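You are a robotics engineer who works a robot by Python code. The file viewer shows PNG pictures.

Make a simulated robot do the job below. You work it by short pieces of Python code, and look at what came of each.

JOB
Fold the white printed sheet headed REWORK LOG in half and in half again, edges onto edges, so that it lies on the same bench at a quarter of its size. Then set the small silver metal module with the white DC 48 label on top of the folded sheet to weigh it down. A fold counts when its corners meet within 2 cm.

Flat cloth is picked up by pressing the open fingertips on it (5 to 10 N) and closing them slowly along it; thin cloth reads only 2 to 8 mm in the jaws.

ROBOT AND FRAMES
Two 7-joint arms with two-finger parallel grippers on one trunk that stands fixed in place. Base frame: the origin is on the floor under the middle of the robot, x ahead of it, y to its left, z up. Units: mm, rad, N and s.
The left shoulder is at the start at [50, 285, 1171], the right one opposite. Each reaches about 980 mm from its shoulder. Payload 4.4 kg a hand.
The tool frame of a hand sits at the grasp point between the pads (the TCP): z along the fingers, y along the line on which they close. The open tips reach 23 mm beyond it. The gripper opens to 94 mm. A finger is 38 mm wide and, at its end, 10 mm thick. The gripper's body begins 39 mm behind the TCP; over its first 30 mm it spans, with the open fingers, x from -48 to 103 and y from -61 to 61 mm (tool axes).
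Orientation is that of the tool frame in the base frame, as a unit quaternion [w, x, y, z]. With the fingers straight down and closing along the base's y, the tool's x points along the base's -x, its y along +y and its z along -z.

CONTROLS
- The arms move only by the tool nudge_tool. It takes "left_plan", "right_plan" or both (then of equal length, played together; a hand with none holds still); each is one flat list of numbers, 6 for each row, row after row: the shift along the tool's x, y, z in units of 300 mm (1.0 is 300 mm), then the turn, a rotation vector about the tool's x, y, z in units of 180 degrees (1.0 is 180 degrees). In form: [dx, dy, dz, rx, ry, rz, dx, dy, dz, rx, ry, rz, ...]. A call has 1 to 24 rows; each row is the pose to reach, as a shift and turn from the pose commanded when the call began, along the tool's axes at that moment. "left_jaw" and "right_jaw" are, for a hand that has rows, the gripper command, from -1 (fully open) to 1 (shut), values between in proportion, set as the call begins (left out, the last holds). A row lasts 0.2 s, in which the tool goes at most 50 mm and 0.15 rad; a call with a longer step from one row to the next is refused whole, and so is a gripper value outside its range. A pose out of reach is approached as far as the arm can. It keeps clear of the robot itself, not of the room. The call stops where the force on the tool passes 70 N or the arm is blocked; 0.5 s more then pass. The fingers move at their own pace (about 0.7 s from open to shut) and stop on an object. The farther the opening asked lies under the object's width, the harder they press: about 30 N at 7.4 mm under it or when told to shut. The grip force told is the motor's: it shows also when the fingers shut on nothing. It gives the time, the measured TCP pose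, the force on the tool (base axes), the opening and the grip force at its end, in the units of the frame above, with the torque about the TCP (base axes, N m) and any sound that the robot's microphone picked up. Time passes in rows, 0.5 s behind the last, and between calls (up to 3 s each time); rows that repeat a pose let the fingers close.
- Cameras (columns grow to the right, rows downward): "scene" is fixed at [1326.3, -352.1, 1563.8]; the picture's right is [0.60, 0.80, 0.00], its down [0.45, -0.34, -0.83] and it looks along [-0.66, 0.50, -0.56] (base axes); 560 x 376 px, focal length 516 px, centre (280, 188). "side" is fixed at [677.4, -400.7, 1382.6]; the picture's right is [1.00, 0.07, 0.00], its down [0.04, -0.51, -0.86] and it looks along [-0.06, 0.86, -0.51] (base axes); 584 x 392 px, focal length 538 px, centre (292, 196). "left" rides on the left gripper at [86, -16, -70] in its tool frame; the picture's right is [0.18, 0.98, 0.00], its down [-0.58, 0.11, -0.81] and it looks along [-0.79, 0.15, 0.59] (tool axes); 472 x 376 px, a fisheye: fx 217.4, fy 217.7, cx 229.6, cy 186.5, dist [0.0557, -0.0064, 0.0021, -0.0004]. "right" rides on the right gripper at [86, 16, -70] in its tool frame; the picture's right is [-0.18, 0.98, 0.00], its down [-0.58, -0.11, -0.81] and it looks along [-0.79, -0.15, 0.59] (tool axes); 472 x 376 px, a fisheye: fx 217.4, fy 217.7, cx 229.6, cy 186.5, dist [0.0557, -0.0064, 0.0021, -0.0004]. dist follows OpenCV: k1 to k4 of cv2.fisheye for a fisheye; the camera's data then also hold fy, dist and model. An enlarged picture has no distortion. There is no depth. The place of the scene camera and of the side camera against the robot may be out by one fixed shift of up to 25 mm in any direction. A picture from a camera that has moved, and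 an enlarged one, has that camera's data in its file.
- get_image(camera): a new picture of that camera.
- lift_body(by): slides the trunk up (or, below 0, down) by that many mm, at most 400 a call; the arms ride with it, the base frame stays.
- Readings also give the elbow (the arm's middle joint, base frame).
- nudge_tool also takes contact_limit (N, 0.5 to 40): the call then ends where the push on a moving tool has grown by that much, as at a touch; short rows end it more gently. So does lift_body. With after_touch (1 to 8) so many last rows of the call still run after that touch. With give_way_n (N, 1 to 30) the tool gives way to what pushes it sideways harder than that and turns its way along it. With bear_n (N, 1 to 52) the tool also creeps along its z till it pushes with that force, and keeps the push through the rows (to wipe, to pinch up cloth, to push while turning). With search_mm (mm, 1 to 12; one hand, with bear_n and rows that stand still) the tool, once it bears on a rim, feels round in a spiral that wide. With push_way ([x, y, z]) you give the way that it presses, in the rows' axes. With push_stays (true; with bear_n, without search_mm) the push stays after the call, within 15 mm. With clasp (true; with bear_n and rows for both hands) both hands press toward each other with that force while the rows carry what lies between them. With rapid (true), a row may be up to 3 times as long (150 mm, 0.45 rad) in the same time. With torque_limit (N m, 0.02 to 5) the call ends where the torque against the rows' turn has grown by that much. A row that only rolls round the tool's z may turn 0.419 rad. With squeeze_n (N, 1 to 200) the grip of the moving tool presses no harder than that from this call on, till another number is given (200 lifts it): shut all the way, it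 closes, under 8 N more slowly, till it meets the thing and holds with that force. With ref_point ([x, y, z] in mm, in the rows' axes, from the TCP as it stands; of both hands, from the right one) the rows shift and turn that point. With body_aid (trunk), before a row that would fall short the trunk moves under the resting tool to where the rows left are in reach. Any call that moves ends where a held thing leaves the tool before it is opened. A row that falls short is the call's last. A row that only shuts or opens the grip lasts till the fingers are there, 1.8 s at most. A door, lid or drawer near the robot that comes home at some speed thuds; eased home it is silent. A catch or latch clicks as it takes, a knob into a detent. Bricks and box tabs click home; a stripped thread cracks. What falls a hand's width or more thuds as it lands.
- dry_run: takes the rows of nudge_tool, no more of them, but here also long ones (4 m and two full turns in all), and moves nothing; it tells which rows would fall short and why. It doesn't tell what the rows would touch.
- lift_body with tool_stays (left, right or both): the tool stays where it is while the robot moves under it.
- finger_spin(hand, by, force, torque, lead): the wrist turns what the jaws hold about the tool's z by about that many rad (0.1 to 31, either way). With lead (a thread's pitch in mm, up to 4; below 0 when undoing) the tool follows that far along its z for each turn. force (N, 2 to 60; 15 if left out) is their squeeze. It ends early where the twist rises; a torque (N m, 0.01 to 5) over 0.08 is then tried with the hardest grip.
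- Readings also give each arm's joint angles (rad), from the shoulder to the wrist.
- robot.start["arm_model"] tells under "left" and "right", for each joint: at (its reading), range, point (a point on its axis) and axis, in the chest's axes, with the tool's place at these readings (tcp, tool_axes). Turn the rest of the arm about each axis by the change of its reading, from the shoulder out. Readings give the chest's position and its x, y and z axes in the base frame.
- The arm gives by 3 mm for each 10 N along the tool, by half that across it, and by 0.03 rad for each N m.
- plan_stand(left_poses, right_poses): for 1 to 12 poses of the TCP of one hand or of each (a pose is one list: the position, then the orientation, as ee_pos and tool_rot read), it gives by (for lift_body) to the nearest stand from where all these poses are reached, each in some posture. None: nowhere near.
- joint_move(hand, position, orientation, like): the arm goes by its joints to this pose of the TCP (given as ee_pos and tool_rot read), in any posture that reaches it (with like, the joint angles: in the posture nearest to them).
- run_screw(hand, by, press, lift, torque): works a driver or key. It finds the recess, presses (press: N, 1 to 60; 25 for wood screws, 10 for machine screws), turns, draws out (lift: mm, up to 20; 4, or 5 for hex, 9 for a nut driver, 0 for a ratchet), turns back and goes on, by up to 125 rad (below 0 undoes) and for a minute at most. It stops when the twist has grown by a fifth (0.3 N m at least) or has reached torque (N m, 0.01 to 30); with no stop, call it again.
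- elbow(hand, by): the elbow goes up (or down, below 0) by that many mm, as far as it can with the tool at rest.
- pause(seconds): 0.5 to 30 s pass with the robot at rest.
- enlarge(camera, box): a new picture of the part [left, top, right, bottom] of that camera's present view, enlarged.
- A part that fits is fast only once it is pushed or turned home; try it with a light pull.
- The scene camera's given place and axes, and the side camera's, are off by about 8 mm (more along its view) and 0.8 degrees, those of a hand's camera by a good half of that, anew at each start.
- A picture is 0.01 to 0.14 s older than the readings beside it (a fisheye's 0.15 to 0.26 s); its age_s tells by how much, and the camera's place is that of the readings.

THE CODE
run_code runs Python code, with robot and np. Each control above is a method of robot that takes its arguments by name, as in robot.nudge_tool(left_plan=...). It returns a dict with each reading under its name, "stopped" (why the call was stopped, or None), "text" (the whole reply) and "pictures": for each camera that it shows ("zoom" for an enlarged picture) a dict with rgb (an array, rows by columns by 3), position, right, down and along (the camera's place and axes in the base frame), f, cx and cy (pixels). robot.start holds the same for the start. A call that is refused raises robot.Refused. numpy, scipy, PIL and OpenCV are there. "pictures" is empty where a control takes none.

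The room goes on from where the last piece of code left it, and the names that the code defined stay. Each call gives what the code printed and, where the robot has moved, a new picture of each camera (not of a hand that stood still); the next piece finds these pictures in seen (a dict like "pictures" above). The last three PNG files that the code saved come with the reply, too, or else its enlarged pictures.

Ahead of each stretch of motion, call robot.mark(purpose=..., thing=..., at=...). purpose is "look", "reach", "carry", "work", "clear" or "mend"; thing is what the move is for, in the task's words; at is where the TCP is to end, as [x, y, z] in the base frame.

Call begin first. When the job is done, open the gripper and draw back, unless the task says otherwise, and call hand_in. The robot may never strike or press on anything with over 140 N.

Request:
begin()

```text
The code runs in /workdir/runs/start0.
time_s: 0.0
left_ee_pos: [569.1, 419.3, 1116.2]
left_tool_rot: [0.0, 0.0, 1.0, 0.001]
left_force: [-0.4, -0.4, 0.3]
left_torque: [0.0, 0.01, -0.01]
left_opening: 94.0
left_finger_force: 0.1
left_joint angles: [1.25, 1.014, -0.88, 1.778, 1.482, -2.011, 0.686]
left_elbow: [274.2, 635.3, 1108.9]
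right_ee_pos: [570.9, -27.2, 1150.7]
right_tool_rot: [0.0, 0.0, 1.0, 0.0]
right_force: [-0.1, 0.8, 0.5]
right_torque: [0.03, 0.01, 0.03]
right_opening: 93.9
right_finger_force: 0.0
right_joint angles: [1.567, 0.288, -1.22, 1.607, -1.562, 1.92, -1.822]
right_elbow: [460.2, -387.9, 1175.6]
trunk travel left (down, up): [-250.0, 313.0]
chest position: [1.0, 0.7, 1171.0]
chest axes: [[1.0, 0.0, 0.0], [0.0, 1.0, 0.0], [0.0, 0.0, 1.0]]
at 0 s; pictures: scene, right, left, side
```

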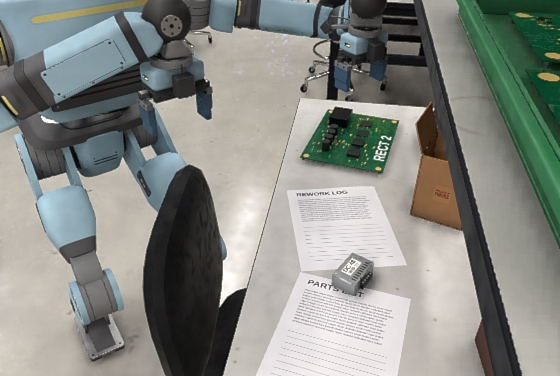

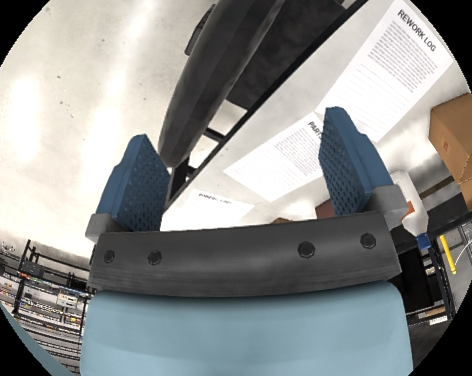

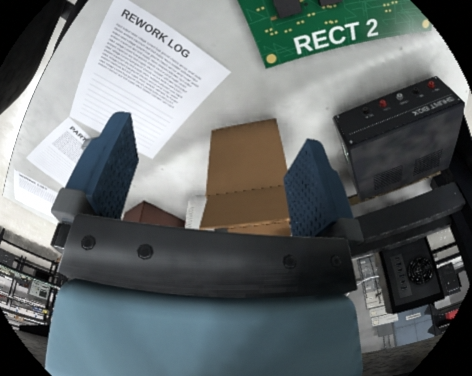

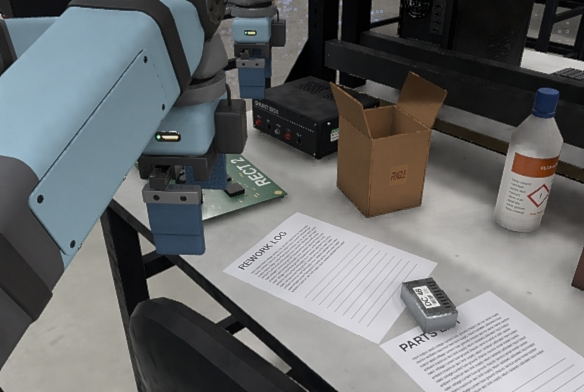

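```python
import numpy as np, cv2, json
from PIL import Image
S=robot.start
print(S.keys())
for k,p in S['pictures'].items():
    print(k,{a:(b if a!='rgb' else b.shape) for a,b in p.items()})
print(S['arm_model'])
z1=robot.enlarge(camera='scene',box=[260,160,440,310])
z2=robot.enlarge(camera='side',box=[210,190,490,380])
for z,n in((z1,'a'),(z2,'b')):
    p=z['pictures']['zoom']; print({a:(b if a!='rgb' else b.shape) for a,b in p.items()})
    Image.fromarray(p['rgb']).save(n+'.png')
```

```text
dict_keys(['stopped', 'text', 'time_s', 'left_ee_pos', 'left_tool_rot', 'left_force', 'left_torque', 'left_opening', 'left_finger_force', 'left_joint angles', 'left_elbow', 'right_ee_pos', 'right_tool_rot', 'right_force', 'right_torque', 'right_opening', 'right_finger_force', 'right_joint angles', 'right_elbow', 'trunk travel left (down, up)', 'chest position', 'chest axes', 'pictures', 'arm_model'])
scene {'position': array([1326.3, -352.1, 1563.8]), 'right': array([0.5991, 0.8007, 0.    ]), 'down': array([ 0.4497, -0.3365, -0.8274]), 'along': array([-0.6625,  0.4956, -0.5617]), 'f': 516.5, 'cx': 280.0, 'cy': 188.0, 'age_s': 0.08, 'rgb': (376, 560, 3)}
right {'position': array([ 485.8,   -8.9, 1220.5]), 'right': array([ 1.852e-01,  9.827e-01, -2.000e-04]), 'down': array([ 0.5826, -0.1097,  0.8053]), 'along': array([ 0.7914, -0.1493, -0.5929]), 'f': 217.4, 'cx': 229.6, 'cy': 186.5, 'fy': 217.7, 'dist': array([ 0.0557, -0.0064,  0.0021, -0.0004]), 'model': 'fisheye', 'age_s': 0.176, 'rgb': (376, 472, 3)}
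left {'position': array([ 483.2,  403.9, 1185.1]), 'right': array([-0.183 ,  0.9831,  0.0016]), 'down': array([0.5827, 0.1071, 0.8056]), 'along': array([ 0.7919,  0.1483, -0.5924]), 'f': 217.4, 'cx': 229.6, 'cy': 186.5, 'fy': 217.7, 'dist': array([ 0.0557, -0.0064,  0.0021, -0.0004]), 'model': 'fisheye', 'age_s': 0.206, 'rgb': (376, 472, 3)}
side {'position': array([ 677.4, -400.7, 1382.6]), 'right': array([0.9974, 0.0718, 0.    ]), 'down': array([ 0.0367, -0.5097, -0.8596]), 'along': array([-0.0618,  0.8573, -0.511 ]), 'f': 538.5, 'cx': 292.0, 'cy': 196.0, 'age_s': 0.065, 'rgb': (392, 584, 3)}
{'left': {'at': [1.25053, 1.01456, -0.87895, 1.77901, 1.48213, -2.0101, 0.68591], 'range': [[-1.15192, 2.96706], [-0.40143, 2.56563], [-2.56563, 2.56563], [0.03491, 2.51327], [-2.86234, 2.86234], [-2.00713, 2.00713], [-3.00197, 3.00197]], 'point': [[50.0, 209.4, 0.0], [50.0, 285.0, 0.0], [113.1, 392.0, -20.9], [276.9, 633.6, -61.8], [379.7, 575.1, -9.0], [570.2, 419.2, 106.7], [570.2, 419.2, 51.7]], 'axis': [[0.0, -1.0, 0.0], [0.3149, 0.0, 0.9491], [-0.5011, -0.8493, 0.1662], [0.2717, -0.3368, -0.9015], [-0.7003, 0.5733, -0.4253], [-0.6334, -0.7738, -0.0002], [-0.0001, -0.0001, 1.0]], 'slides': [False, False, False, False, False, False, False], 'tcp': [570.2, 419.2, -55.3], 'tool_axes': [[-1.0, 0.0, -0.0001], [0.0, 1.0, 0.0001], [0.0001, 0.0001, -1.0]]}, 'right': {'at': [1.56678, 0.28815, -1.22033, 1.60692, -1.56172, 1.92004, -1.82177], 'range': [[-1.15192, 2.96706], [-0.40143, 2.56563], [-2.56563, 2.56563], [0.03491, 2.51327], [-2.86234, 2.86234], [-2.00713, 2.00713], [-3.00197, 3.00197]], 'point': [[50.0, -209.4, 0.0], [50.0, -285.0, 0.0], [170.8, -320.8, -0.5], [458.1, -386.3, 5.2], [507.3, -274.9, 49.2], [570.8, -27.3, 142.2], [570.8, -27.3, 87.2]], 'axis': [[0.0, -1.0, 0.0],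 [-0.0041, 0.0, -1.0], [0.9588, -0.2841, -0.0039], [-0.0937, -0.3292, 0.9396], [0.2334, 0.9102, 0.3422], [-0.9687, 0.2484, 0.0001], [-0.0001, 0.0, -1.0]], 'slides': [False, False, False, False, False, False, False], 'tcp': [570.8, -27.3, -19.8], 'tool_axes': [[-1.0, 0.0001, 0.0001], [0.0001, 1.0, 0.0], [-0.0001, 0.0, -1.0]]}}
{'position': array([1326.3, -352.1, 1563.8]), 'right': array([0.5991, 0.8007, 0.    ]), 'down': array([ 0.4497, -0.3365, -0.8274]), 'along': array([-0.6625,  0.4956, -0.5617]), 'f': 1294.8, 'cx': 104.5, 'cy': 70.2, 'age_s': 0.08, 'rgb': (376, 560, 3)}
{'position': array([ 677.4, -400.7, 1382.6]), 'right': array([0.9974, 0.0718, 0.    ]), 'down': array([ 0.0367, -0.5097, -0.8596]), 'along': array([-0.0618,  0.8573, -0.511 ]), 'f': 1111.0, 'cx': 172.3, 'cy': 12.4, 'age_s': 0.065, 'rgb': (392, 584, 3)}
at 0 s; pictures: a.png, b.png
```

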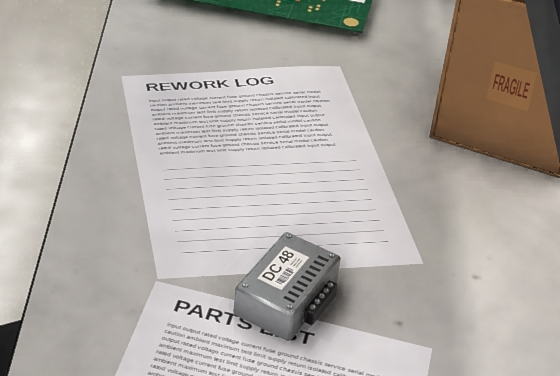

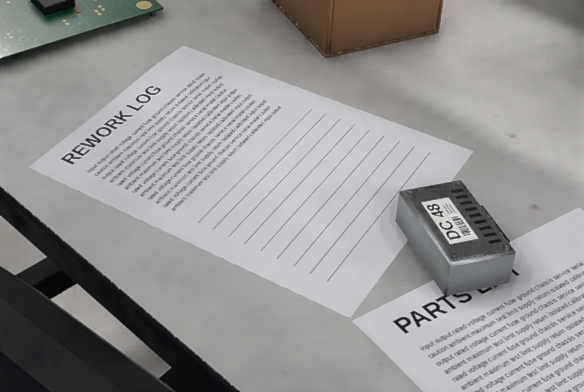

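```python
def ray(p,u,v):
    if p.get('model')=='fisheye':
        K=np.array([[p['f'],0,p['cx']],[0,p['fy'],p['cy']],[0,0,1.]])
        x,y=cv2.fisheye.undistortPoints(np.array([[[u,v]]],float),K,np.array(p['dist'],float).reshape(4,1))[0,0]
    else:
        x=(u-p['cx'])/p['f']; y=(v-p['cy'])/p.get('fy',p['f'])
    d=x*np.array(p['right'])+y*np.array(p['down'])+np.array(p['along'])
    return np.array(p['position'],float), d/np.linalg.norm(d)
def tri(rs):
    A=np.zeros((3,3));b=np.zeros(3)
    for o,d in rs:
        M=np.eye(3)-np.outer(d,d);A+=M;b+=M@o
    x=np.linalg.solve(A,b)
    return x,[round(float(np.linalg.norm(np.cross(x-o,d))),1) for o,d in rs]
def onz(p,u,v,z):
    o,d=ray(p,u,v); return o+d*(z-o[2])/d[2]
def proj(p,X):
    X=np.array(X,float)-p['position']
    c=np.array([X@p['right'],X@p['down'],X@p['along']])
    if p.get('model')=='fisheye':
        r=np.hypot(c[0],c[1]);th=np.arctan2(r,c[2]);k=p['dist']
        td=th*(1+k[0]*th**2+k[1]*th**4+k[2]*th**6+k[3]*th**8)
        return np.array([p['cx']+p['f']*td*c[0]/r,p['cy']+p['fy']*td*c[1]/r])
    return np.array([p['cx']+p['f']*c[0]/c[2],p['cy']+p.get('fy',p['f'])*c[1]/c[2]])
np.set_printoptions(precision=1,suppress=True)
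A=z1['pictures']['zoom'];B=z2['pictures']['zoom']
ca=[(122,75),(340,66),(424,264),(157,279)];cb=[(29,167),(184,46),(474,152),(352,318)]
C=[]
for a,b in zip(ca,cb):
    x,e=tri([ray(A,*a),ray(B,*b)]);C.append(x);print(x,e)
for i in range(4):print(np.linalg.norm(C[i]-C[(i+1)%4]))
zl=robot.enlarge(camera='left',box=[10,0,250,190])['pictures']['zoom']
zr=robot.enlarge(camera='right',box=[280,0,472,160])['pictures']['zoom']
Image.fromarray(zl['rgb']).save('a.png');Image.fromarray(zr['rgb']).save('b.png')
for z in (zl,zr):
    print({a:(b if a!='rgb' else b.shape) for a,b in z.items()})
    print([proj(z,c) for c in C])
```

```text
[516.4 270.2 852.1] [11.1, 11.1]
[624.2 458.2 846.4] [9.6, 9.6]
[862.5 312.6 846.6] [5.9, 5.9]
[754.1 123.6 854.3] [6.8, 6.8]
216.7795199183611
279.2581557411738
218.04701883403197
279.2614534979618
{'position': array([ 483.2,  403.9, 1185.1]), 'right': array([-0.2,  1. ,  0. ]), 'down': array([0.6, 0.1, 0.8]), 'along': array([ 0.8,  0.1, -0.6]), 'f': 208.5, 'cx': 446.8, 'cy': 446.8, 'age_s': 0.206, 'rgb': (472, 472, 3)}
[array([305.5, 177.4]), array([464.4, 326.5]), array([378.5, 420.5]), array([262.7, 368.4])]
{'position': array([ 485.8,   -8.9, 1220.5]), 'right': array([ 0.2,  1. , -0. ]), 'down': array([ 0.6, -0.1,  0.8]), 'along': array([ 0.8, -0.1, -0.6]), 'f': 233.6, 'cx': -29.2, 'cy': 500.8, 'age_s': 0.176, 'rgb': (472, 472, 3)}
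[array([296.3, 141.1]), array([403.5, 258.1]), array([161.8, 442.9]), array([ 73.4, 413.5])]
at 0 s; pictures: a.png, b.png
```

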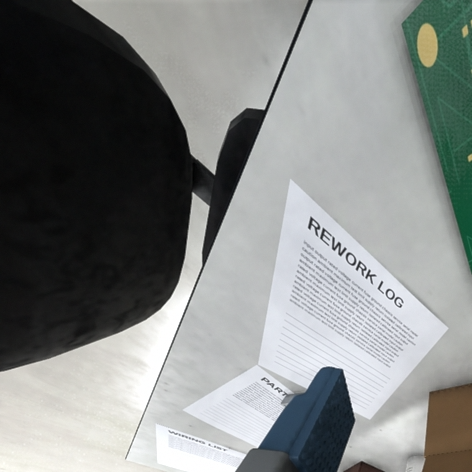

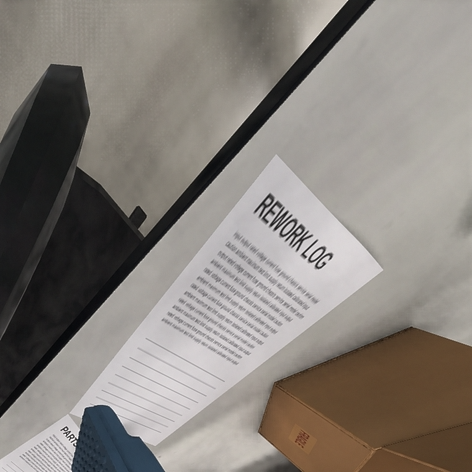

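```python
cl=[(290,178),(448,328),(369,419),(258,366)];cr=[(276,154),(383,270),(156,445),(71,415)]
for a,b in zip(cl,cr):
    print(tri([ray(zl,*a),ray(zr,*b)]))
for z in (840,850,860):
    print(z)
    for cam,cc in ((zl,cl),(zr,cr),(A,ca),(B,cb)):
        P=[onz(cam,*c,z) for c in cc]
        print([p[:2] for p in P],[round(np.linalg.norm(P[i]-P[(i+1)%4])) for i in range(4)])
m1=robot.enlarge(camera='scene',box=[315,240,395,305])['pictures']['zoom']
m2=robot.enlarge(camera='side',box=[375,265,485,350])['pictures']['zoom']
Image.fromarray(m1['rgb']).save('a.png');Image.fromarray(m2['rgb']).save('b.png')
```

```text
(array([519.8, 256.3, 854.8]), [0.5, 0.5])
(array([626.8, 432.9, 857.8]), [0.7, 0.7])
(array([853.8, 294.2, 856.1]), [2.0, 2.0])
(array([751.9, 118.5, 856.4]), [2.5, 2.5])
840
[array([520.9, 249.7]), array([633.8, 434.4]), array([868.7, 289.2]), array([761.9, 105.5])] [216, 276, 212, 281]
[array([521.6, 267.1]), array([634.4, 454.9]), array([872.9, 308.9]), array([767. , 124.9])] [219, 280, 212, 284]
[array([489.8, 295.3]), array([607.7, 479.6]), array([854. , 326.6]), array([737.3, 141.2])] [219, 290, 219, 292]
[array([517.9, 267.9]), array([626.7, 450.7]), array([864.7, 311.7]), array([757. , 128.3])] [213, 276, 213, 277]
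850
[array([519.8, 254.2]), array([629.4, 433.5]), array([857.6, 292.5]), array([753.9, 114.2])] [210, 268, 206, 273]
[array([520.7, 259.8]), array([630.5, 442.8]), array([862.7, 300.5]), array([759.6, 121.4])] [213, 272, 207, 276]
[array([501.3, 286.4]), array([617.6, 468.1]), array([860.5, 317.2]), array([745.4, 134.4])] [216, 286, 216, 288]
[array([520.9, 255.6]), array([627.6, 435. ]), array([861.2, 298.6]), array([755.5, 118.5])] [209, 271, 209, 272]
860
[array([518.7, 258.7]), array([625.1, 432.6]), array([846.4, 295.8]), array([745.8, 122.8])] [204, 260, 200, 265]
[array([519.7, 252.6]), array([626.6, 430.6]), array([852.6, 292.2]), array([752.2, 117.9])] [208, 265, 201, 269]
[array([512.9, 277.4]), array([627.6, 456.6]), array([867. , 307.8]), array([753.6, 127.6])] [213, 282, 213, 284]
[array([523.8, 243.3]), array([628.6, 419.4]), array([857.8, 285.5]), array([754. , 108.8])] [205, 265, 205, 267]
at 0 s; pictures: a.png, b.png
```

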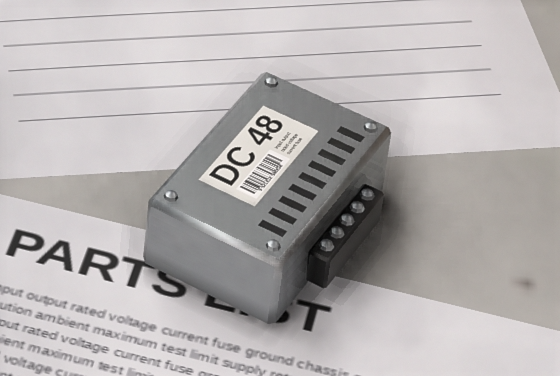

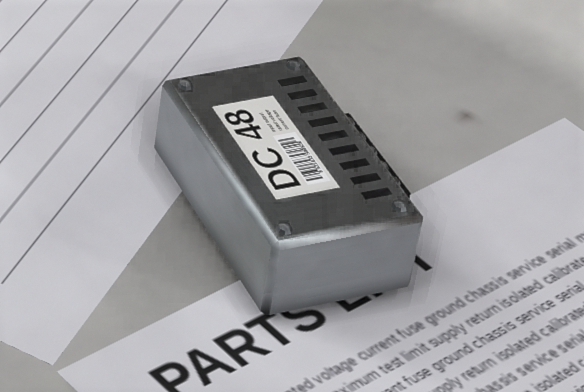

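```python
P0=S['pictures']
for k in ('scene','side','left'):
    im=cv2.resize(P0[k]['rgb'],None,fx=2,fy=2,interpolation=cv2.INTER_CUBIC)
    Image.fromarray(im).save(k+'.png')
# module screws
sa=[(272,82),(370,127),(272,244),(171,196)];sb=[(186,86),(294,66),(400,208),(283,229)]
for a,b in zip(sa,sb): print(tri([ray(m1,*a),ray(m2,*b)]))
print('base',tri([ray(m1,144,262),ray(m2,268,316)]),tri([ray(m1,277,325),ray(m2,412,286)]))
for uv in [(299,98),(265,230),(229,376)]: print('edge',onz(P0['scene'],*uv,850))
for uv in [(308,0),(215,240),(127,460)]: print('edge L',onz(zl,*uv,848))
for uv in [(375,0),(150,258),(0,425)]: print('edge R',onz(zr,*uv,848))
```

```text
(array([798.7, 220.7, 878.8]), [6.7, 6.7])
(array([834.1, 232.4, 878.5]), [6.0, 6.0])
(array([855.2, 167.1, 879.8]), [5.9, 5.9])
(array([819.5, 155.8, 879.8]), [6.0, 6.0])
base (array([817.4, 147.8, 853. ]), [6.1, 6.1]) (array([862.7, 165.2, 850.9]), [5.9, 5.9])
edge [ 97.4 645.8 850. ]
edge [596.2 152.9 850. ]
edge [ 864.7 -108.8  850. ]
edge L [434.5 297.  848. ]
edge L [584.2 149.6 848. ]
edge L [1170.9 -434.6  848. ]
edge R [463.8 277.9 848. ]
edge R [571.2 178.3 848. ]
edge R [758.6  -4.9 848. ]
at 0 s; pictures: scene.png, side.png, left.png
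```

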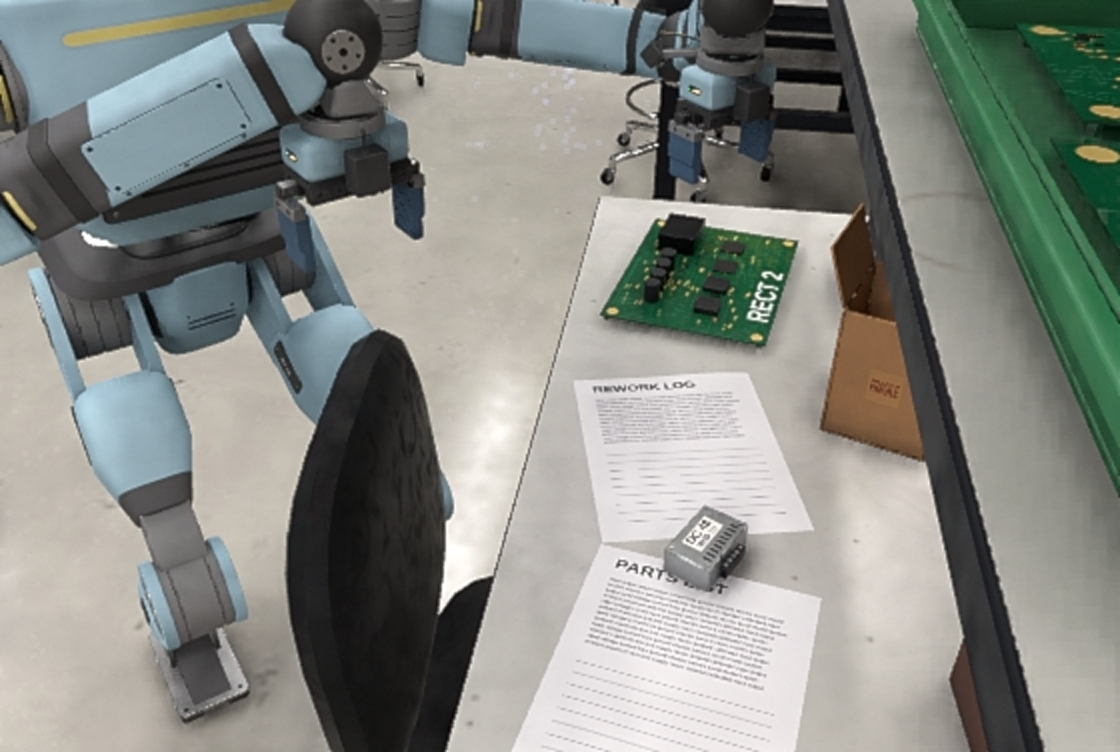

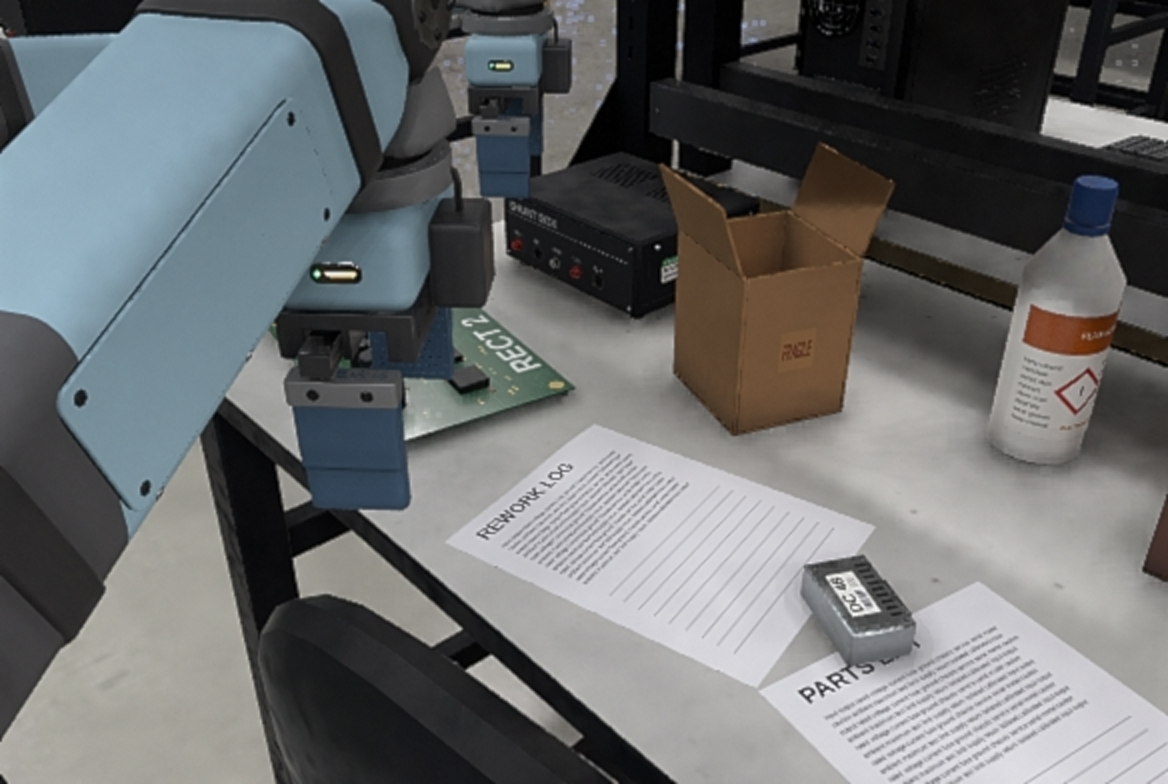

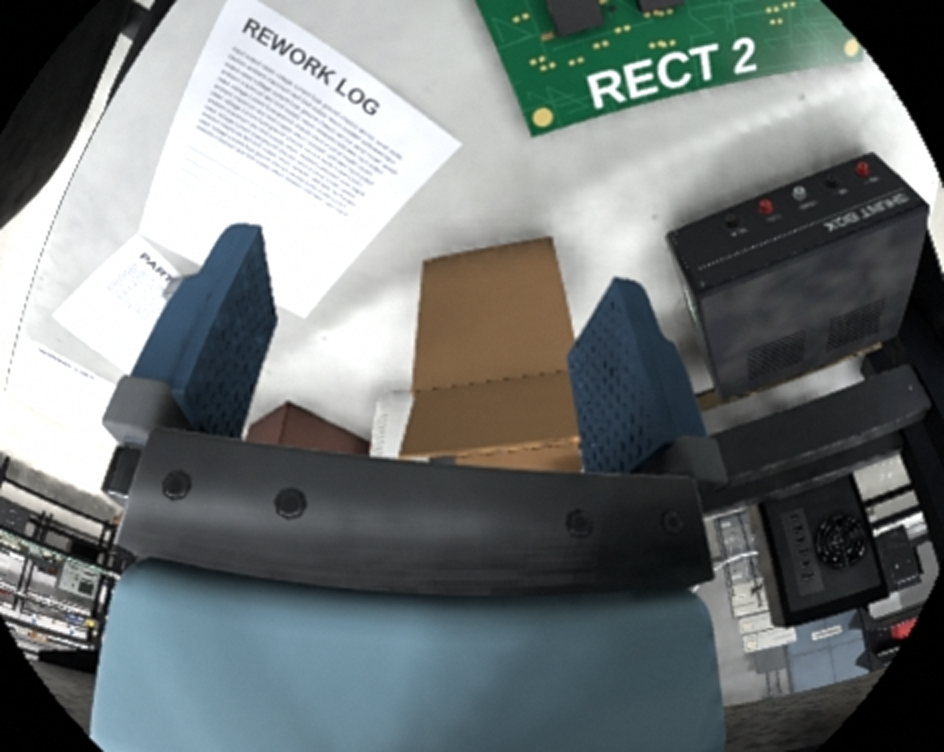

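```python
sc=P0['scene'];sd=P0['side'];lf=P0['left'];rt=P0['right']
h=lambda u,v:(u/2,v/2)
print('box base', onz(sd,*h(736,434),848),onz(sd,*h(842,411),848),onz(sd,*h(674,373),848), onz(lf,*h(423,260),848),onz(lf,*h(552,238),848))
print('box top',tri([ray(sd,*h(744,279)),ray(lf,*h(413,391))]),tri([ray(sd,*h(678,230)),ray(lf,*h(572,372))]))
print('flap',tri([ray(sd,*h(724,208)),ray(lf,*h(402,457))]),tri([ray(sd,*h(660,165)),ray(lf,*h(578,437))]))
print('pcb',onz(lf,*h(531,136),852),onz(sd,*h(577,389),852),onz(sc,*h(600,317),852),onz(sc,*h(765,347),852))
print('bottle',onz(sd,*h(1035,445),848))
print('parts',[onz(sd,*h(*p),848) for p in [(760,689),(977,582)]], [onz(rt,*p,848) for p in [(222,171),(270,202)]])
print('brown',onz(sd,*h(1144,568),848))
# chair hull
from matplotlib.path import Path
```

```text
box base [756.3 431.4 848. ] [858.  478.7 848. ] [699.9 539.8 848. ] [756.3 419.1 848. ] [706.  535.3 848. ]
box top (array([ 750.4,  419.5, 1007.2]), [0.8, 0.8]) (array([ 697.9,  521.8, 1010.4]), [2.4, 2.4])
flap (array([ 729.7,  414.2, 1070.7]), [0.8, 0.8]) (array([ 678.3,  507.6, 1074. ]), [0.3, 0.3])
pcb [610.1 485.4 852. ] [606.1 494.7 852. ] [406.2 403.1 852. ] [591.  525.6 852. ]
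bottle [1023.   432.4  848. ]
parts [array([757. , 119.9, 848. ]), array([926.4, 239.5, 848. ])] [array([ 911.6, -109.6,  848. ]), array([1090.3,   10.2,  848. ])]
brown [1057.2  265.1  848. ]
Traceback (most recent call last):
  File "code5", line 12, in <module>
    from matplotlib.path import Path
ModuleNotFoundError: No module named 'matplotlib'
at 0 s; pictures: none, as the robot has not moved
```

```python
zc=robot.enlarge(camera='right',box=[100,0,380,230])['pictures']['zoom']
Image.fromarray(zc['rgb']).save('a.png')
Image.fromarray(cv2.resize(rt['rgb'],None,fx=2,fy=2,interpolation=cv2.INTER_CUBIC)).save('b.png')
print({a:(b if a!='rgb' else b.shape) for a,b in zc.items()})
```

```text
{'position': array([ 485.8,   -8.9, 1220.5]), 'right': array([ 0.2,  1. , -0. ]), 'down': array([ 0.6, -0.1,  0.8]), 'along': array([ 0.8, -0.1, -0.6]), 'f': 241.3, 'cx': 211.5, 'cy': 368.7, 'age_s': 0.176, 'rgb': (472, 472, 3)}
at 0 s; pictures: a.png, b.png
```

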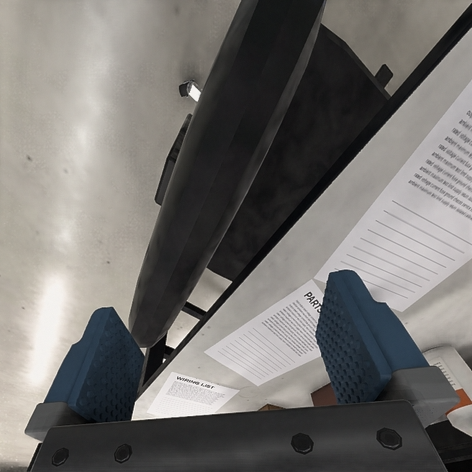

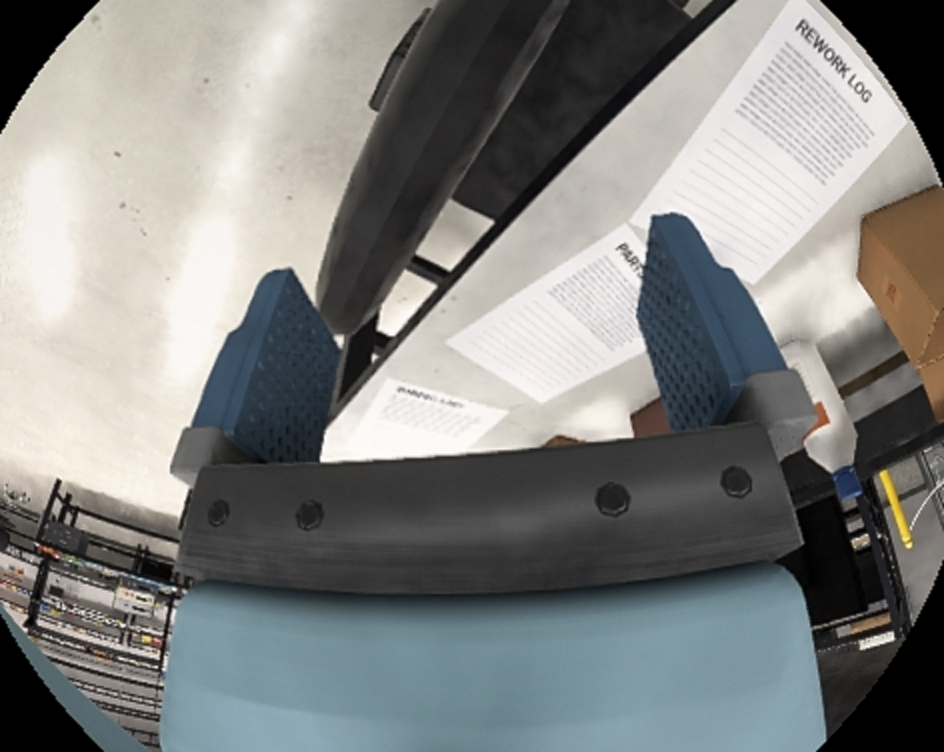

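```python
def projN(p,X):
    X=X-p['position'];c=np.stack([X@p['right'],X@p['down'],X@p['along']],1)
    if p.get('model')=='fisheye':
        r=np.hypot(c[:,0],c[:,1])+1e-9;th=np.arctan2(r,c[:,2]);k=p['dist']
        td=th*(1+k[0]*th**2+k[1]*th**4+k[2]*th**6+k[3]*th**8)
        return np.stack([p['cx']+p['f']*td*c[:,0]/r,p['cy']+p['fy']*td*c[:,1]/r],1),np.ones(len(X),bool)
    return np.stack([p['cx']+p['f']*c[:,0]/c[:,2],p['cy']+p['f']*c[:,1]/c[:,2]],1),c[:,2]>0
polys=[(sc,np.array([(378,330),(402,340),(430,400),(447,500),(443,620),(410,752),(330,752),(300,660),(287,570),(295,480),(320,400),(350,345)])/2),
(sd,np.array([(258,640),(275,605),(320,594),(380,610),(450,650),(540,720),(610,784),(275,784),(262,700)])/2),
(zc,np.array([(242,0),(326,0),(318,35),(285,120),(240,205),(185,300),(160,340),(140,348),(128,325),(140,265),(165,190),(195,105)])),
(zl,np.array([(0,0),(78,0),(130,45),(170,105),(190,165),(190,230),(175,285),(145,318),(70,350),(0,372)]))]
g=np.stack(np.meshgrid(np.arange(300,1000,10),np.arange(-450,250,10),np.arange(700,1200,10),indexing='ij'),-1).reshape(-1,3).astype(float)
ok=np.ones(len(g),bool);cnt=np.zeros(len(g))
for p,pl in polys:
    H,W=p['rgb'].shape[:2];m=np.zeros((H,W),np.uint8);cv2.fillPoly(m,[pl.astype(np.int32)],1);m=cv2.dilate(m,np.ones((13,13),np.uint8))
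    uv,fr=projN(p,g);ins=fr&(uv[:,0]>=0)&(uv[:,0]<W-1)&(uv[:,1]>=0)&(uv[:,1]<H-1)
    v=np.ones(len(g),bool);v[ins]=m[uv[ins,1].astype(int),uv[ins,0].astype(int)]>0
    ok&=v;cnt+=ins
chair=g[ok&(cnt>=3)]
for x in range(400,900,30):
    s=chair[(chair[:,0]>=x)&(chair[:,0]<x+30)]
    if len(s): 
        t=s[s[:,2]>=s[:,2].max()-10]
        print(x,'y',s[:,1].min(),s[:,1].max(),'z',s[:,2].min(),s[:,2].max(),'top y',t[:,1].min(),t[:,1].max())
```

```text
460 y 0.0 130.0 z 700.0 1000.0 top y 0.0 20.0
490 y -30.0 110.0 z 700.0 1030.0 top y -20.0 0.0
520 y -60.0 100.0 z 700.0 1040.0 top y -40.0 -10.0
550 y -80.0 80.0 z 700.0 1050.0 top y -60.0 -20.0
580 y -110.0 60.0 z 700.0 1060.0 top y -70.0 -50.0
610 y -140.0 40.0 z 700.0 1060.0 top y -100.0 -70.0
640 y -160.0 20.0 z 700.0 1060.0 top y -120.0 -100.0
670 y -170.0 0.0 z 700.0 1030.0 top y -110.0 -100.0
700 y -180.0 -20.0 z 700.0 950.0 top y -110.0 -80.0
730 y -190.0 -60.0 z 700.0 950.0 top y -140.0 -100.0
760 y -200.0 -110.0 z 750.0 940.0 top y -170.0 -150.0
790 y -200.0 -180.0 z 830.0 900.0 top y -200.0 -200.0
at 0 s; pictures: none, as the robot has not moved
```

```python
top=[onz(m2,*p,876) for p in [(163,81),(302,56),(423,216),(275,241)]]
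print(top,[np.linalg.norm(top[i]-top[(i+1)%4]) for i in range(4)],np.mean(top,0))
def enh(rgb,lo=1,hi=99.5,mn=None):
    g=cv2.GaussianBlur(rgb.astype(np.float32).mean(2),(0,0),1.2)
    a,b=np.percentile(g,[lo,hi])
    if mn: a=b-mn
    return np.clip((g-a)/(b-a)*255,0,255).astype(np.uint8)
e1=robot.enlarge(camera='side',box=[215,205,335,305])['pictures']['zoom']
e2=robot.enlarge(camera='side',box=[290,240,445,350])['pictures']['zoom']
e3=robot.enlarge(camera='left',box=[65,0,240,165])['pictures']['zoom']
Image.fromarray(np.hstack([e1['rgb'],e2['rgb']])).save('a.png')
Image.fromarray(np.hstack([enh(e1['rgb'],mn=40),enh(e2['rgb'],mn=40)])).save('b.png')
Image.fromarray(np.hstack([e3['rgb'],np.dstack([enh(e3['rgb'],mn=30)]*3)])).save('c.png')
```

```text
[array([792.8, 215.8, 876. ]), array([838.2, 231.4, 876. ]), array([862.5, 159.7, 876. ]), array([817.8, 146.1, 876. ])] [np.float64(48.012216682246404), np.float64(75.66842400425847), np.float64(46.781738110029906), np.float64(74.08001599740969)] [827.8 188.3 876. ]
at 0 s; pictures: a.png, b.png, c.png
```

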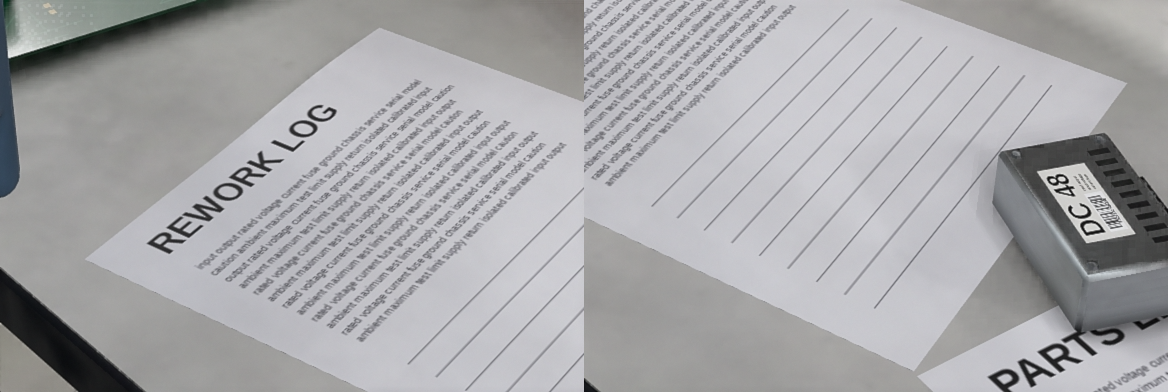

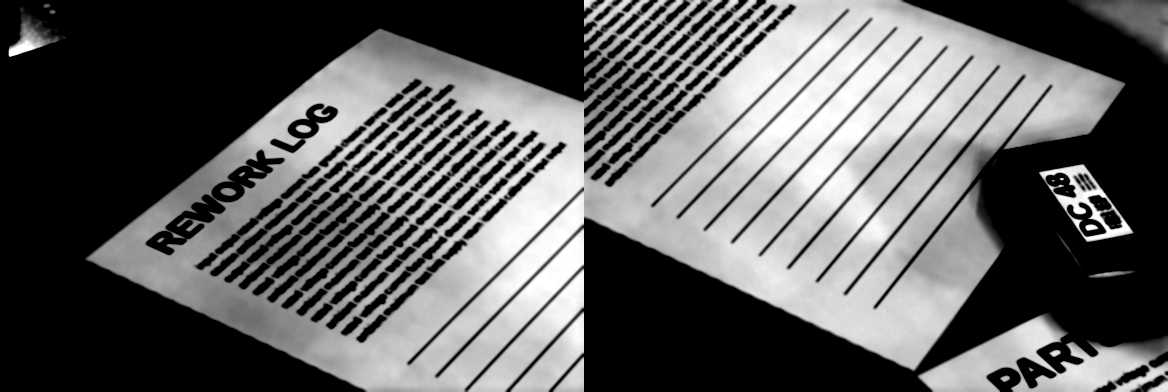

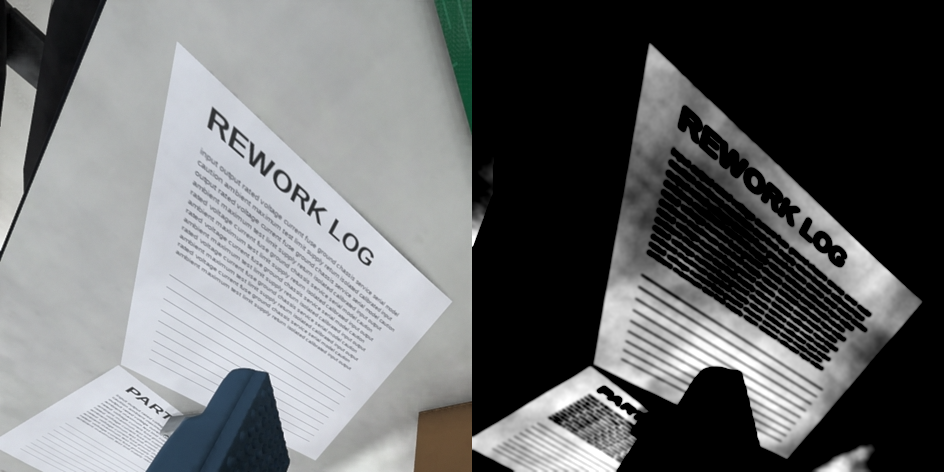

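```python
from scipy.spatial.transform import Rotation as Rot, Slerp, RotationSpline
from scipy.interpolate import PchipInterpolator, CubicSpline
def q2R(q): return Rot.from_quat([q[1],q[2],q[3],q[0]])
def R2q(R): x,y,z,w=R.as_quat(); return [w,x,y,z]
R0=q2R([0,0,1,0])
def ori(yaw,lean=0,toward=0):
    # yaw in deg from default; fingers lean by `lean` deg so that they point toward azimuth `toward`
    R=Rot.from_euler('z',yaw,degrees=True)*R0
    a=np.radians(toward); ax=np.array([np.sin(a),-np.cos(a),0])
    return Rot.from_rotvec(ax*np.radians(lean))*R
print(ori(0,20,0).apply([0,0,1])*100)
cmd={h:(np.array(S[h+'_ee_pos'],float),q2R(S[h+'_tool_rot'])) for h in('left','right')}
last=S
def path(hand,wps,step=35,rstep=0.12,n=None,ease=True):
    P=[cmd[hand][0]]+[np.array(w[0],float) for w in wps]
    Rs=[cmd[hand][1]]
    for w in wps: Rs.append(w[1] if len(w)>1 and w[1] is not None else Rs[-1])
    d=[max(np.linalg.norm(P[i+1]-P[i])/step,(Rs[i].inv()*Rs[i+1]).magnitude()/rstep,1e-3) for i in range(len(P)-1)]
    t=np.r_[0,np.cumsum(d)]
    f=PchipInterpolator(t,np.array(P)); sl=Slerp(t,Rot.concatenate(Rs))
    if n is None: n=int(np.ceil(t[-1]))+(1 if ease else 0)
    w=np.ones(n)
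    if ease and n>2: w[0]=w[-1]=0.5
    s=np.clip(np.cumsum(w)/w.sum()*t[-1],0,t[-1])
    return [(f(x),sl(x)) for x in s]
def rows(hand,poses):
    p0,r0=cmd[hand];o=[]
    for p,r in poses:
        o+=list(r0.inv().apply(np.array(p)-p0)/300)+list((r0.inv()*r).as_rotvec()/np.pi)
    return [float(x) for x in o]
def jaw(mm): return float(np.clip(1-2*mm/94,-1,1))
def show(r,hands=('left',)):
    print('t',r.get('time_s'),'stopped',r['stopped'])
    for h in hands:
        R=q2R(r[h+'_tool_rot'])
        print(h,'pos',r[h+'_ee_pos'],'z',np.round(R.apply([0,0,1])*100),'y',np.round(R.apply([0,1,0])*100),'F',r[h+'_force'],'T',r[h+'_torque'],'open',r[h+'_opening'],'grip',r[h+'_finger_force'],'elbow',r[h+'_elbow'],'q',r[h+'_joint angles'])
    print('chest',r['chest position'])
def go(left=None,right=None,dry=False,**kw):
    global last
    a={}
    if left is not None: a['left_plan']=rows('left',left)
    if right is not None: a['right_plan']=rows('right',right)
    if dry:
        r=robot.dry_run(**a);print(r['text']);return r
    r=robot.nudge_tool(**a,**kw);last=r
    hs=[]
    for h,pl in(('left',left),('right',right)):
        if pl is None: continue
        hs.append(h)
        if r['stopped'] or 'bear_n' in kw: cmd[h]=(np.array(r[h+'_ee_pos'],float),q2R(r[h+'_tool_rot']))
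        else: cmd[h]=(np.array(pl[-1][0],float),pl[-1][1])
    show(r,hs);return r
Rm=ori(18,8,18)
pl=path('left',[((690,290,1060),ori(9,4,18)),((818,183,950),Rm)])
print(len(pl));go(left=pl,dry=True)
go(left=pl+[((827,186,878),Rm)],dry=True)
for nm,p,R in [('aside',(868,110,878),ori(18,25,0)),('pinch1',(780,225,872),ori(59)),('place1',(590,340,875),ori(59,35,-31)),('pinch2',(675,380,872),ori(-31,20,-31))]:
    print(nm,robot.plan_stand(left_poses=[list(p)+R2q(R)])['text'])
```

```text
[ 34.2   0.  -94. ]
13
every row is in reach
every row is in reach
aside by: -100.0
pinch1 by: -100.0
place1 by: 0.0
pinch2 by: 0.0
at 0 s; pictures: scene, side
```

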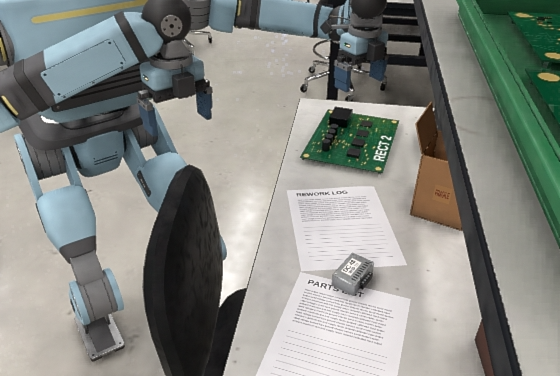

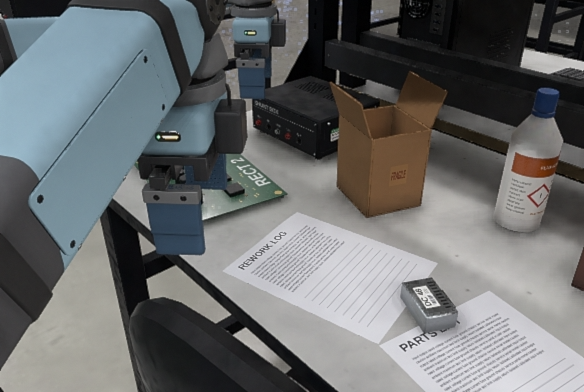

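```python
Rm=ori(18,20,18)
zm=Rm.apply([0,0,1])
pre=np.array([827,186,876])-zm*62
pl=path('left',[((680,290,1050),ori(9,10,18)),(pre,Rm)])
go(left=pl+[((827,186,876),Rm),((827,186,905),Rm),((870,130,905),Rm),((870,130,876),Rm)],dry=True)
robot.mark(purpose='reach',thing='DC 48 module',at=[827,186,876])
r=go(left=pl)
```

```text
every row is in reach
t 3.1 stopped None
left pos [806.8, 179.3, 936.6] z [ 32.  10. -94.] y [-31.  95.  -0.] F [-0.1, -0.2, -0.4] T [0.01, 0.0, 0.03] open 94.0 grip 0.0 elbow [441.4, 409.5, 1067.9] q [1.3, 0.344, -1.274, 1.107, 0.955, -1.45, 1.037]
chest [0.8, 0.9, 1171.1]
at 3 s; pictures: scene, left, side
```

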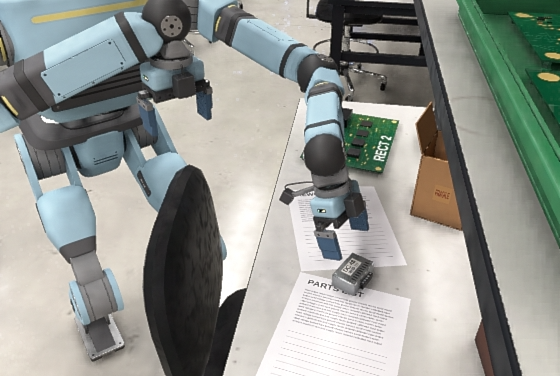

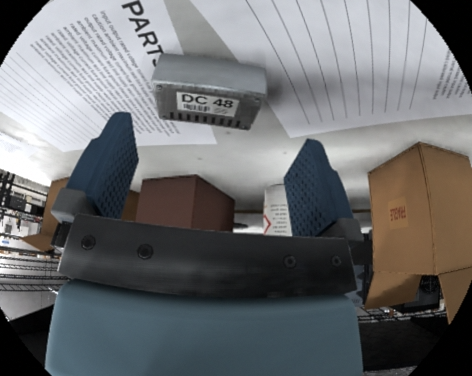

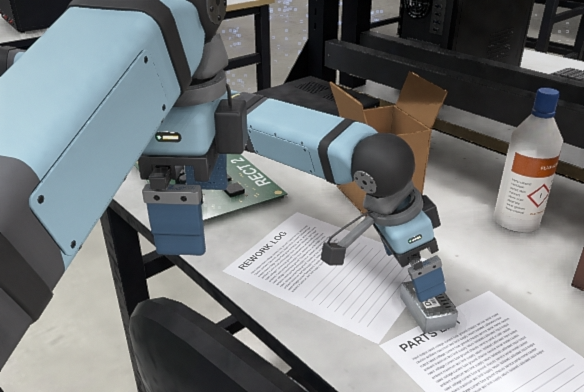

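```python
def zoom(cam,box,name=None):
    z=robot.enlarge(camera=cam,box=[int(b) for b in box])['pictures']['zoom']
    if name: Image.fromarray(z['rgb']).save(name)
    return z
L1=seen['left']
k1=zoom('left',[135,25,295,165],'a.png')
k2=zoom('left',[50,0,400,260],'b.png')
k3=zoom('side',[370,220,490,345],'c.png')
for z in (k1,k2,k3): print(z['f'],z['cx'],z['cy'],z['rgb'].shape)
```

```text
511.9 283.2 502.7 (472, 472, 3)
172.0 246.4 325.9 (472, 472, 3)
1688.8 -140.8 -75.3 (392, 584, 3)
at 3 s; pictures: a.png, b.png, c.png
```

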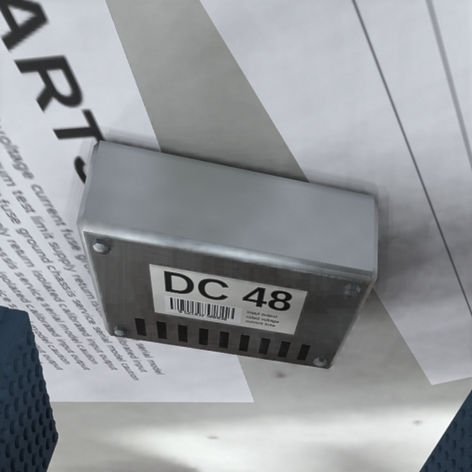

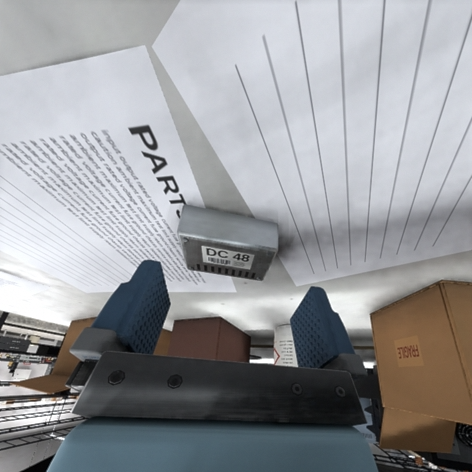

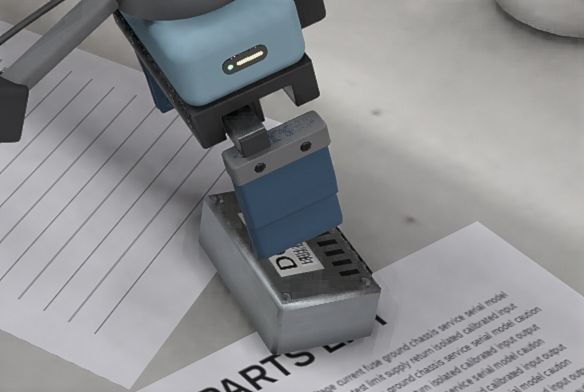

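```python
from scipy.optimize import least_squares
def corr(p,kind,x):
    q=dict(p);M=np.array([p['right'],p['down'],p['along']]).T
    M2=M@Rot.from_rotvec(x[3:]).as_matrix()
    q['position']=np.array(p['position'])+M@x[:3]
    q['right'],q['down'],q['along']=M2.T
    return q
obs=[]
for i,n in enumerate(['TL','TR','BR','BL']):
    obs+=[(n,'scene',A,ca[i]),(n,'side',B,cb[i]),(n,'left',zl,cl[i])]
    if n!='BR':obs+=[(n,'right',zr,cr[i])]
obs+=[('BL','left',k2,(152,45)),('BR','left',k1,(432,385)),('PTR','left',k1,(253,402)),('PTR','side',m2,(566,118)),('PTR','scene',A,(432,348)),
      ('box','side',sd,(368,217)),('box','left',lf,(211.5,130)),('box','left',k2,(440,281)),('box','scene',A,(430,138)),('box','right',rt,(429,137))]
for i,k in enumerate([(351,289),(320,362),(119,332),(101,246)]):
    obs+=[('s%d'%i,'scene',m1,sa[i]),('s%d'%i,'side',m2,sb[i]),('s%d'%i,'left',k1,k)]
cams=['scene','side','left','right']
def BA(obs,fixed={},flat=('TL','TR','BR','BL','PTR','box'),zfix=None):
    names=sorted(set(o[0] for o in obs)-set(fixed))
    X0=[tri([ray(o[2],*o[3]) for o in obs if o[0]==n])[0] for n in names]
    def res(x,det=False):
        c={k:x[6*i:6*i+6]*np.array([1,1,1,.01,.01,.01]) for i,k in enumerate(cams)}
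        X={n:x[25+3*i:28+3*i] for i,n in enumerate(names)};X.update(fixed);r=[]
        for n,k,p,uv in obs:
            e=(proj(corr(p,k,c[k]),X[n])-uv)/max(1.2,p['f']/700);r+=list(e)
            if det:print(n,k,e)
        for k in cams:
            s=(15,0.008) if k in('scene','side') else (2.5,0.005)
            r+=list(c[k][:3]/s[0])+list(c[k][3:]/s[1])
        for n in flat: r.append((X[n][2]-x[24])/1.0)
        if zfix: r.append((x[24]-zfix)/0.5)
        return (c,X) if det else np.array(r)
    s=least_squares(res,np.r_[np.zeros(24),850,np.ravel(X0)],loss='soft_l1')
    c={k:s.x[6*i:6*i+6]*np.array([1,1,1,.01,.01,.01]) for i,k in enumerate(cams)}
    X={n:s.x[25+3*i:28+3*i] for i,n in enumerate(names)}
    print('cost',s.cost,'z',s.x[24],'max',np.abs(s.fun).max())
    return c,X
CC,XX=BA(obs)
for k in CC:print(k,CC[k][:3],np.degrees(CC[k][3:]))
for n in XX:print(n,XX[n])
cs=[XX[n] for n in['TL','TR','BR','BL']];print([np.linalg.norm(cs[i]-cs[(i+1)%4]) for i in range(4)])
ms=np.array([XX['s%d'%i] for i in range(4)]);print(ms.mean(0)); d=ms[0]+ms[1]-ms[2]-ms[3];print(np.degrees(np.arctan2(d[1],d[0]))-90)
# finger check in the left camera
pT=np.array(r['left_ee_pos']);RT=q2R(r['left_tool_rot'])
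for t in [(15,-47,23),(-15,-47,23),(15,47,23),(-15,47,23)]:
    print(t,proj(k2,pT+RT.apply(t)),proj(corr(k2,'left',CC['left']),pT+RT.apply(t)),proj(corr(k3,'side',CC['side']),pT+RT.apply(t)))
```

```text
cost 33.41563731081403 z 845.6902611902842 max 23.077403320977783
scene [-6.9 10.7 -4.2] [-0.5 -0.1 -0.5]
side [  2.7   0.2 -19.1] [-0.   0.2  0.6]
left [7.  1.6 0.1] [-0.2 -0.1 -0.2]
right [-1.9 -0.4  0.9] [ 0.  -0.3 -0.1]
BL [760.7 113.7 845.6]
BR [871.1 296.2 845.5]
PTR [937.  232.5 845.8]
TL [521.6 258.  845.7]
TR [632.7 440.6 845.5]
box [764.3 424.7 846. ]
s0 [806.9 205.5 875.4]
s1 [842.6 217.6 875.6]
s2 [863.8 153.5 875.9]
s3 [827.8 142.2 875.6]
[np.float64(213.78016327418385), np.float64(278.73587625660093), np.float64(213.2939358053669), np.float64(279.24539062381245)]
[835.3 179.7 875.6]
18.335771965216978
(15, -47, 23) [174.2 268.9] [163.1 265.4] [269.9 250.6]
(-15, -47, 23) [180.1 302. ] [171.  299.1] [334.3 220.6]
(15, 47, 23) [313.5 289.7] [303.9 286.9] [179.3 119.3]
(-15, 47, 23) [296.  316.2] [287.9 313.9] [237.3  92.4]
at 3 s; pictures: none, as the robot has not moved
```

```python
for n,k,p,uv in obs:
    e=proj(corr(p,k,CC[k]),XX[n])-uv
    if np.linalg.norm(e)>2.5:print(n,k,e)
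f1=zoom('left',[95,100,165,170]);f2=zoom('left',[265,125,335,195])
Image.fromarray(np.hstack([f1['rgb'],f2['rgb']])).save('a.png')
for t in [(19,-47,23),(-19,-47,23)]: print(t,proj(corr(f1,'left',CC['left']),pT+RT.apply(t)))
for t in [(19,47,23),(-19,47,23)]: print(t,proj(corr(f2,'left',CC['left']),pT+RT.apply(t))+[472,0])
```

```text
box right [  0.9 -27.7]
s0 scene [-2.7  0.7]
(19, -47, 23) [265.3 113.5]
(-19, -47, 23) [330.5 389.6]
(19, 47, 23) [709.7  84.1]
(-19, 47, 23) [557.6 340. ]
at 3 s; pictures: a.png
```

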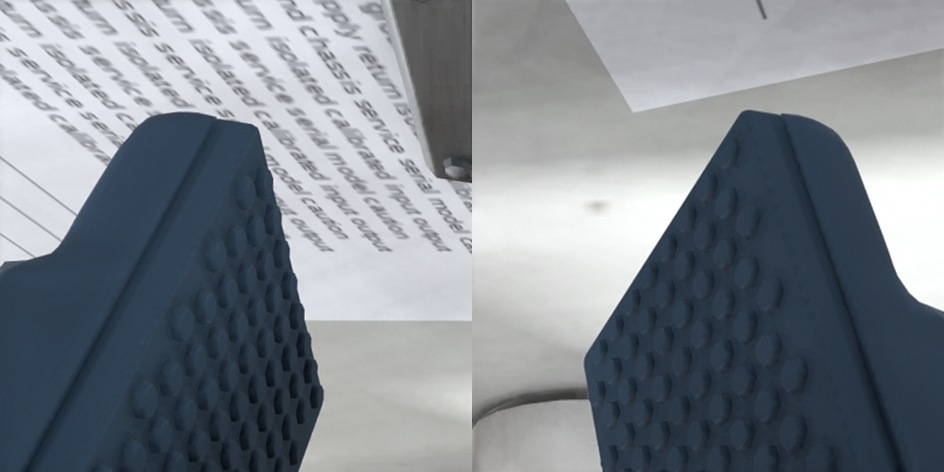

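```python
obs=[o for o in obs if not(o[0]=='box' and o[1]=='right')]
fx={}
for i,(t,p,uv) in enumerate([((18.5,-48.5,23),f1,(257,122)),((-18.5,-48.5,23),f1,(324,397)),((18.5,48.5,23),f2,(745-472,109)),((-18.5,48.5,23),f2,(584-472,357))]):
    fx['f%d'%i]=pT+RT.apply(t);obs.append(('f%d'%i,'left',p,uv))
fx['g0']=pT+RT.apply((18.5,-57,22));obs.append(('g0','side',k3,(262,258)))
fx['g1']=pT+RT.apply((-18.5,-57,22));obs.append(('g1','side',k3,(343,221)))
CC,XX=BA(obs,fx)
for k in CC:print(k,CC[k][:3],np.degrees(CC[k][3:]))
for n in XX:print(n,XX[n])
cs=[XX[n] for n in['TL','TR','BR','BL']];print([np.linalg.norm(cs[i]-cs[(i+1)%4]) for i in range(4)])
ms=np.array([XX['s%d'%i] for i in range(4)]);print(ms.mean(0))
kk=corr(k1,'left',CC['left'])
print([onz(kk,*p,ms[:,2].mean()-1.5) for p in [(79,222),(377,277),(331,369),(109,335)]],[onz(kk,*p,XX['BL'][2]) for p in [(95,140),(376,197)]])
```

```text
cost 16.765094807852986 z 841.8145194278814 max 2.2344164067873318
scene [ -2.1  13.2 -12.6] [-0.6 -0.4 -0.7]
side [  8.2   4.3 -24.5] [ 0.  -0.1  0.4]
left [5.2 0.1 1.8] [-0.   0.2 -0.5]
right [-5.6 -0.3  2. ] [-0.  -0.4 -0.1]
BL [763.8 111.7 841.7]
BR [874.1 296.9 841.6]
PTR [941.1 232.9 841.9]
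TL [522.6 255.4 842. ]
TR [634.1 439.1 841.8]
box [765.2 425.2 842. ]
s0 [810.2 205.5 871.5]
s1 [846.  217.7 871.9]
s2 [868.  152.8 872.5]
s3 [831.8 141.2 872.1]
[np.float64(214.8725116706935), np.float64(278.9853294827183), np.float64(215.47410720848467), np.float64(280.67146548906)]
[839.  179.3 872. ]
[array([828.5, 135.1, 870.5]), array([803.5, 209.3, 870.5]), array([849.6, 224.6, 870.5]), array([875.1, 150.6, 870.5])] [array([830.2, 134.3, 841.7]), array([804.7, 209.1, 841.7])]
at 3 s; pictures: none, as the robot has not moved
```

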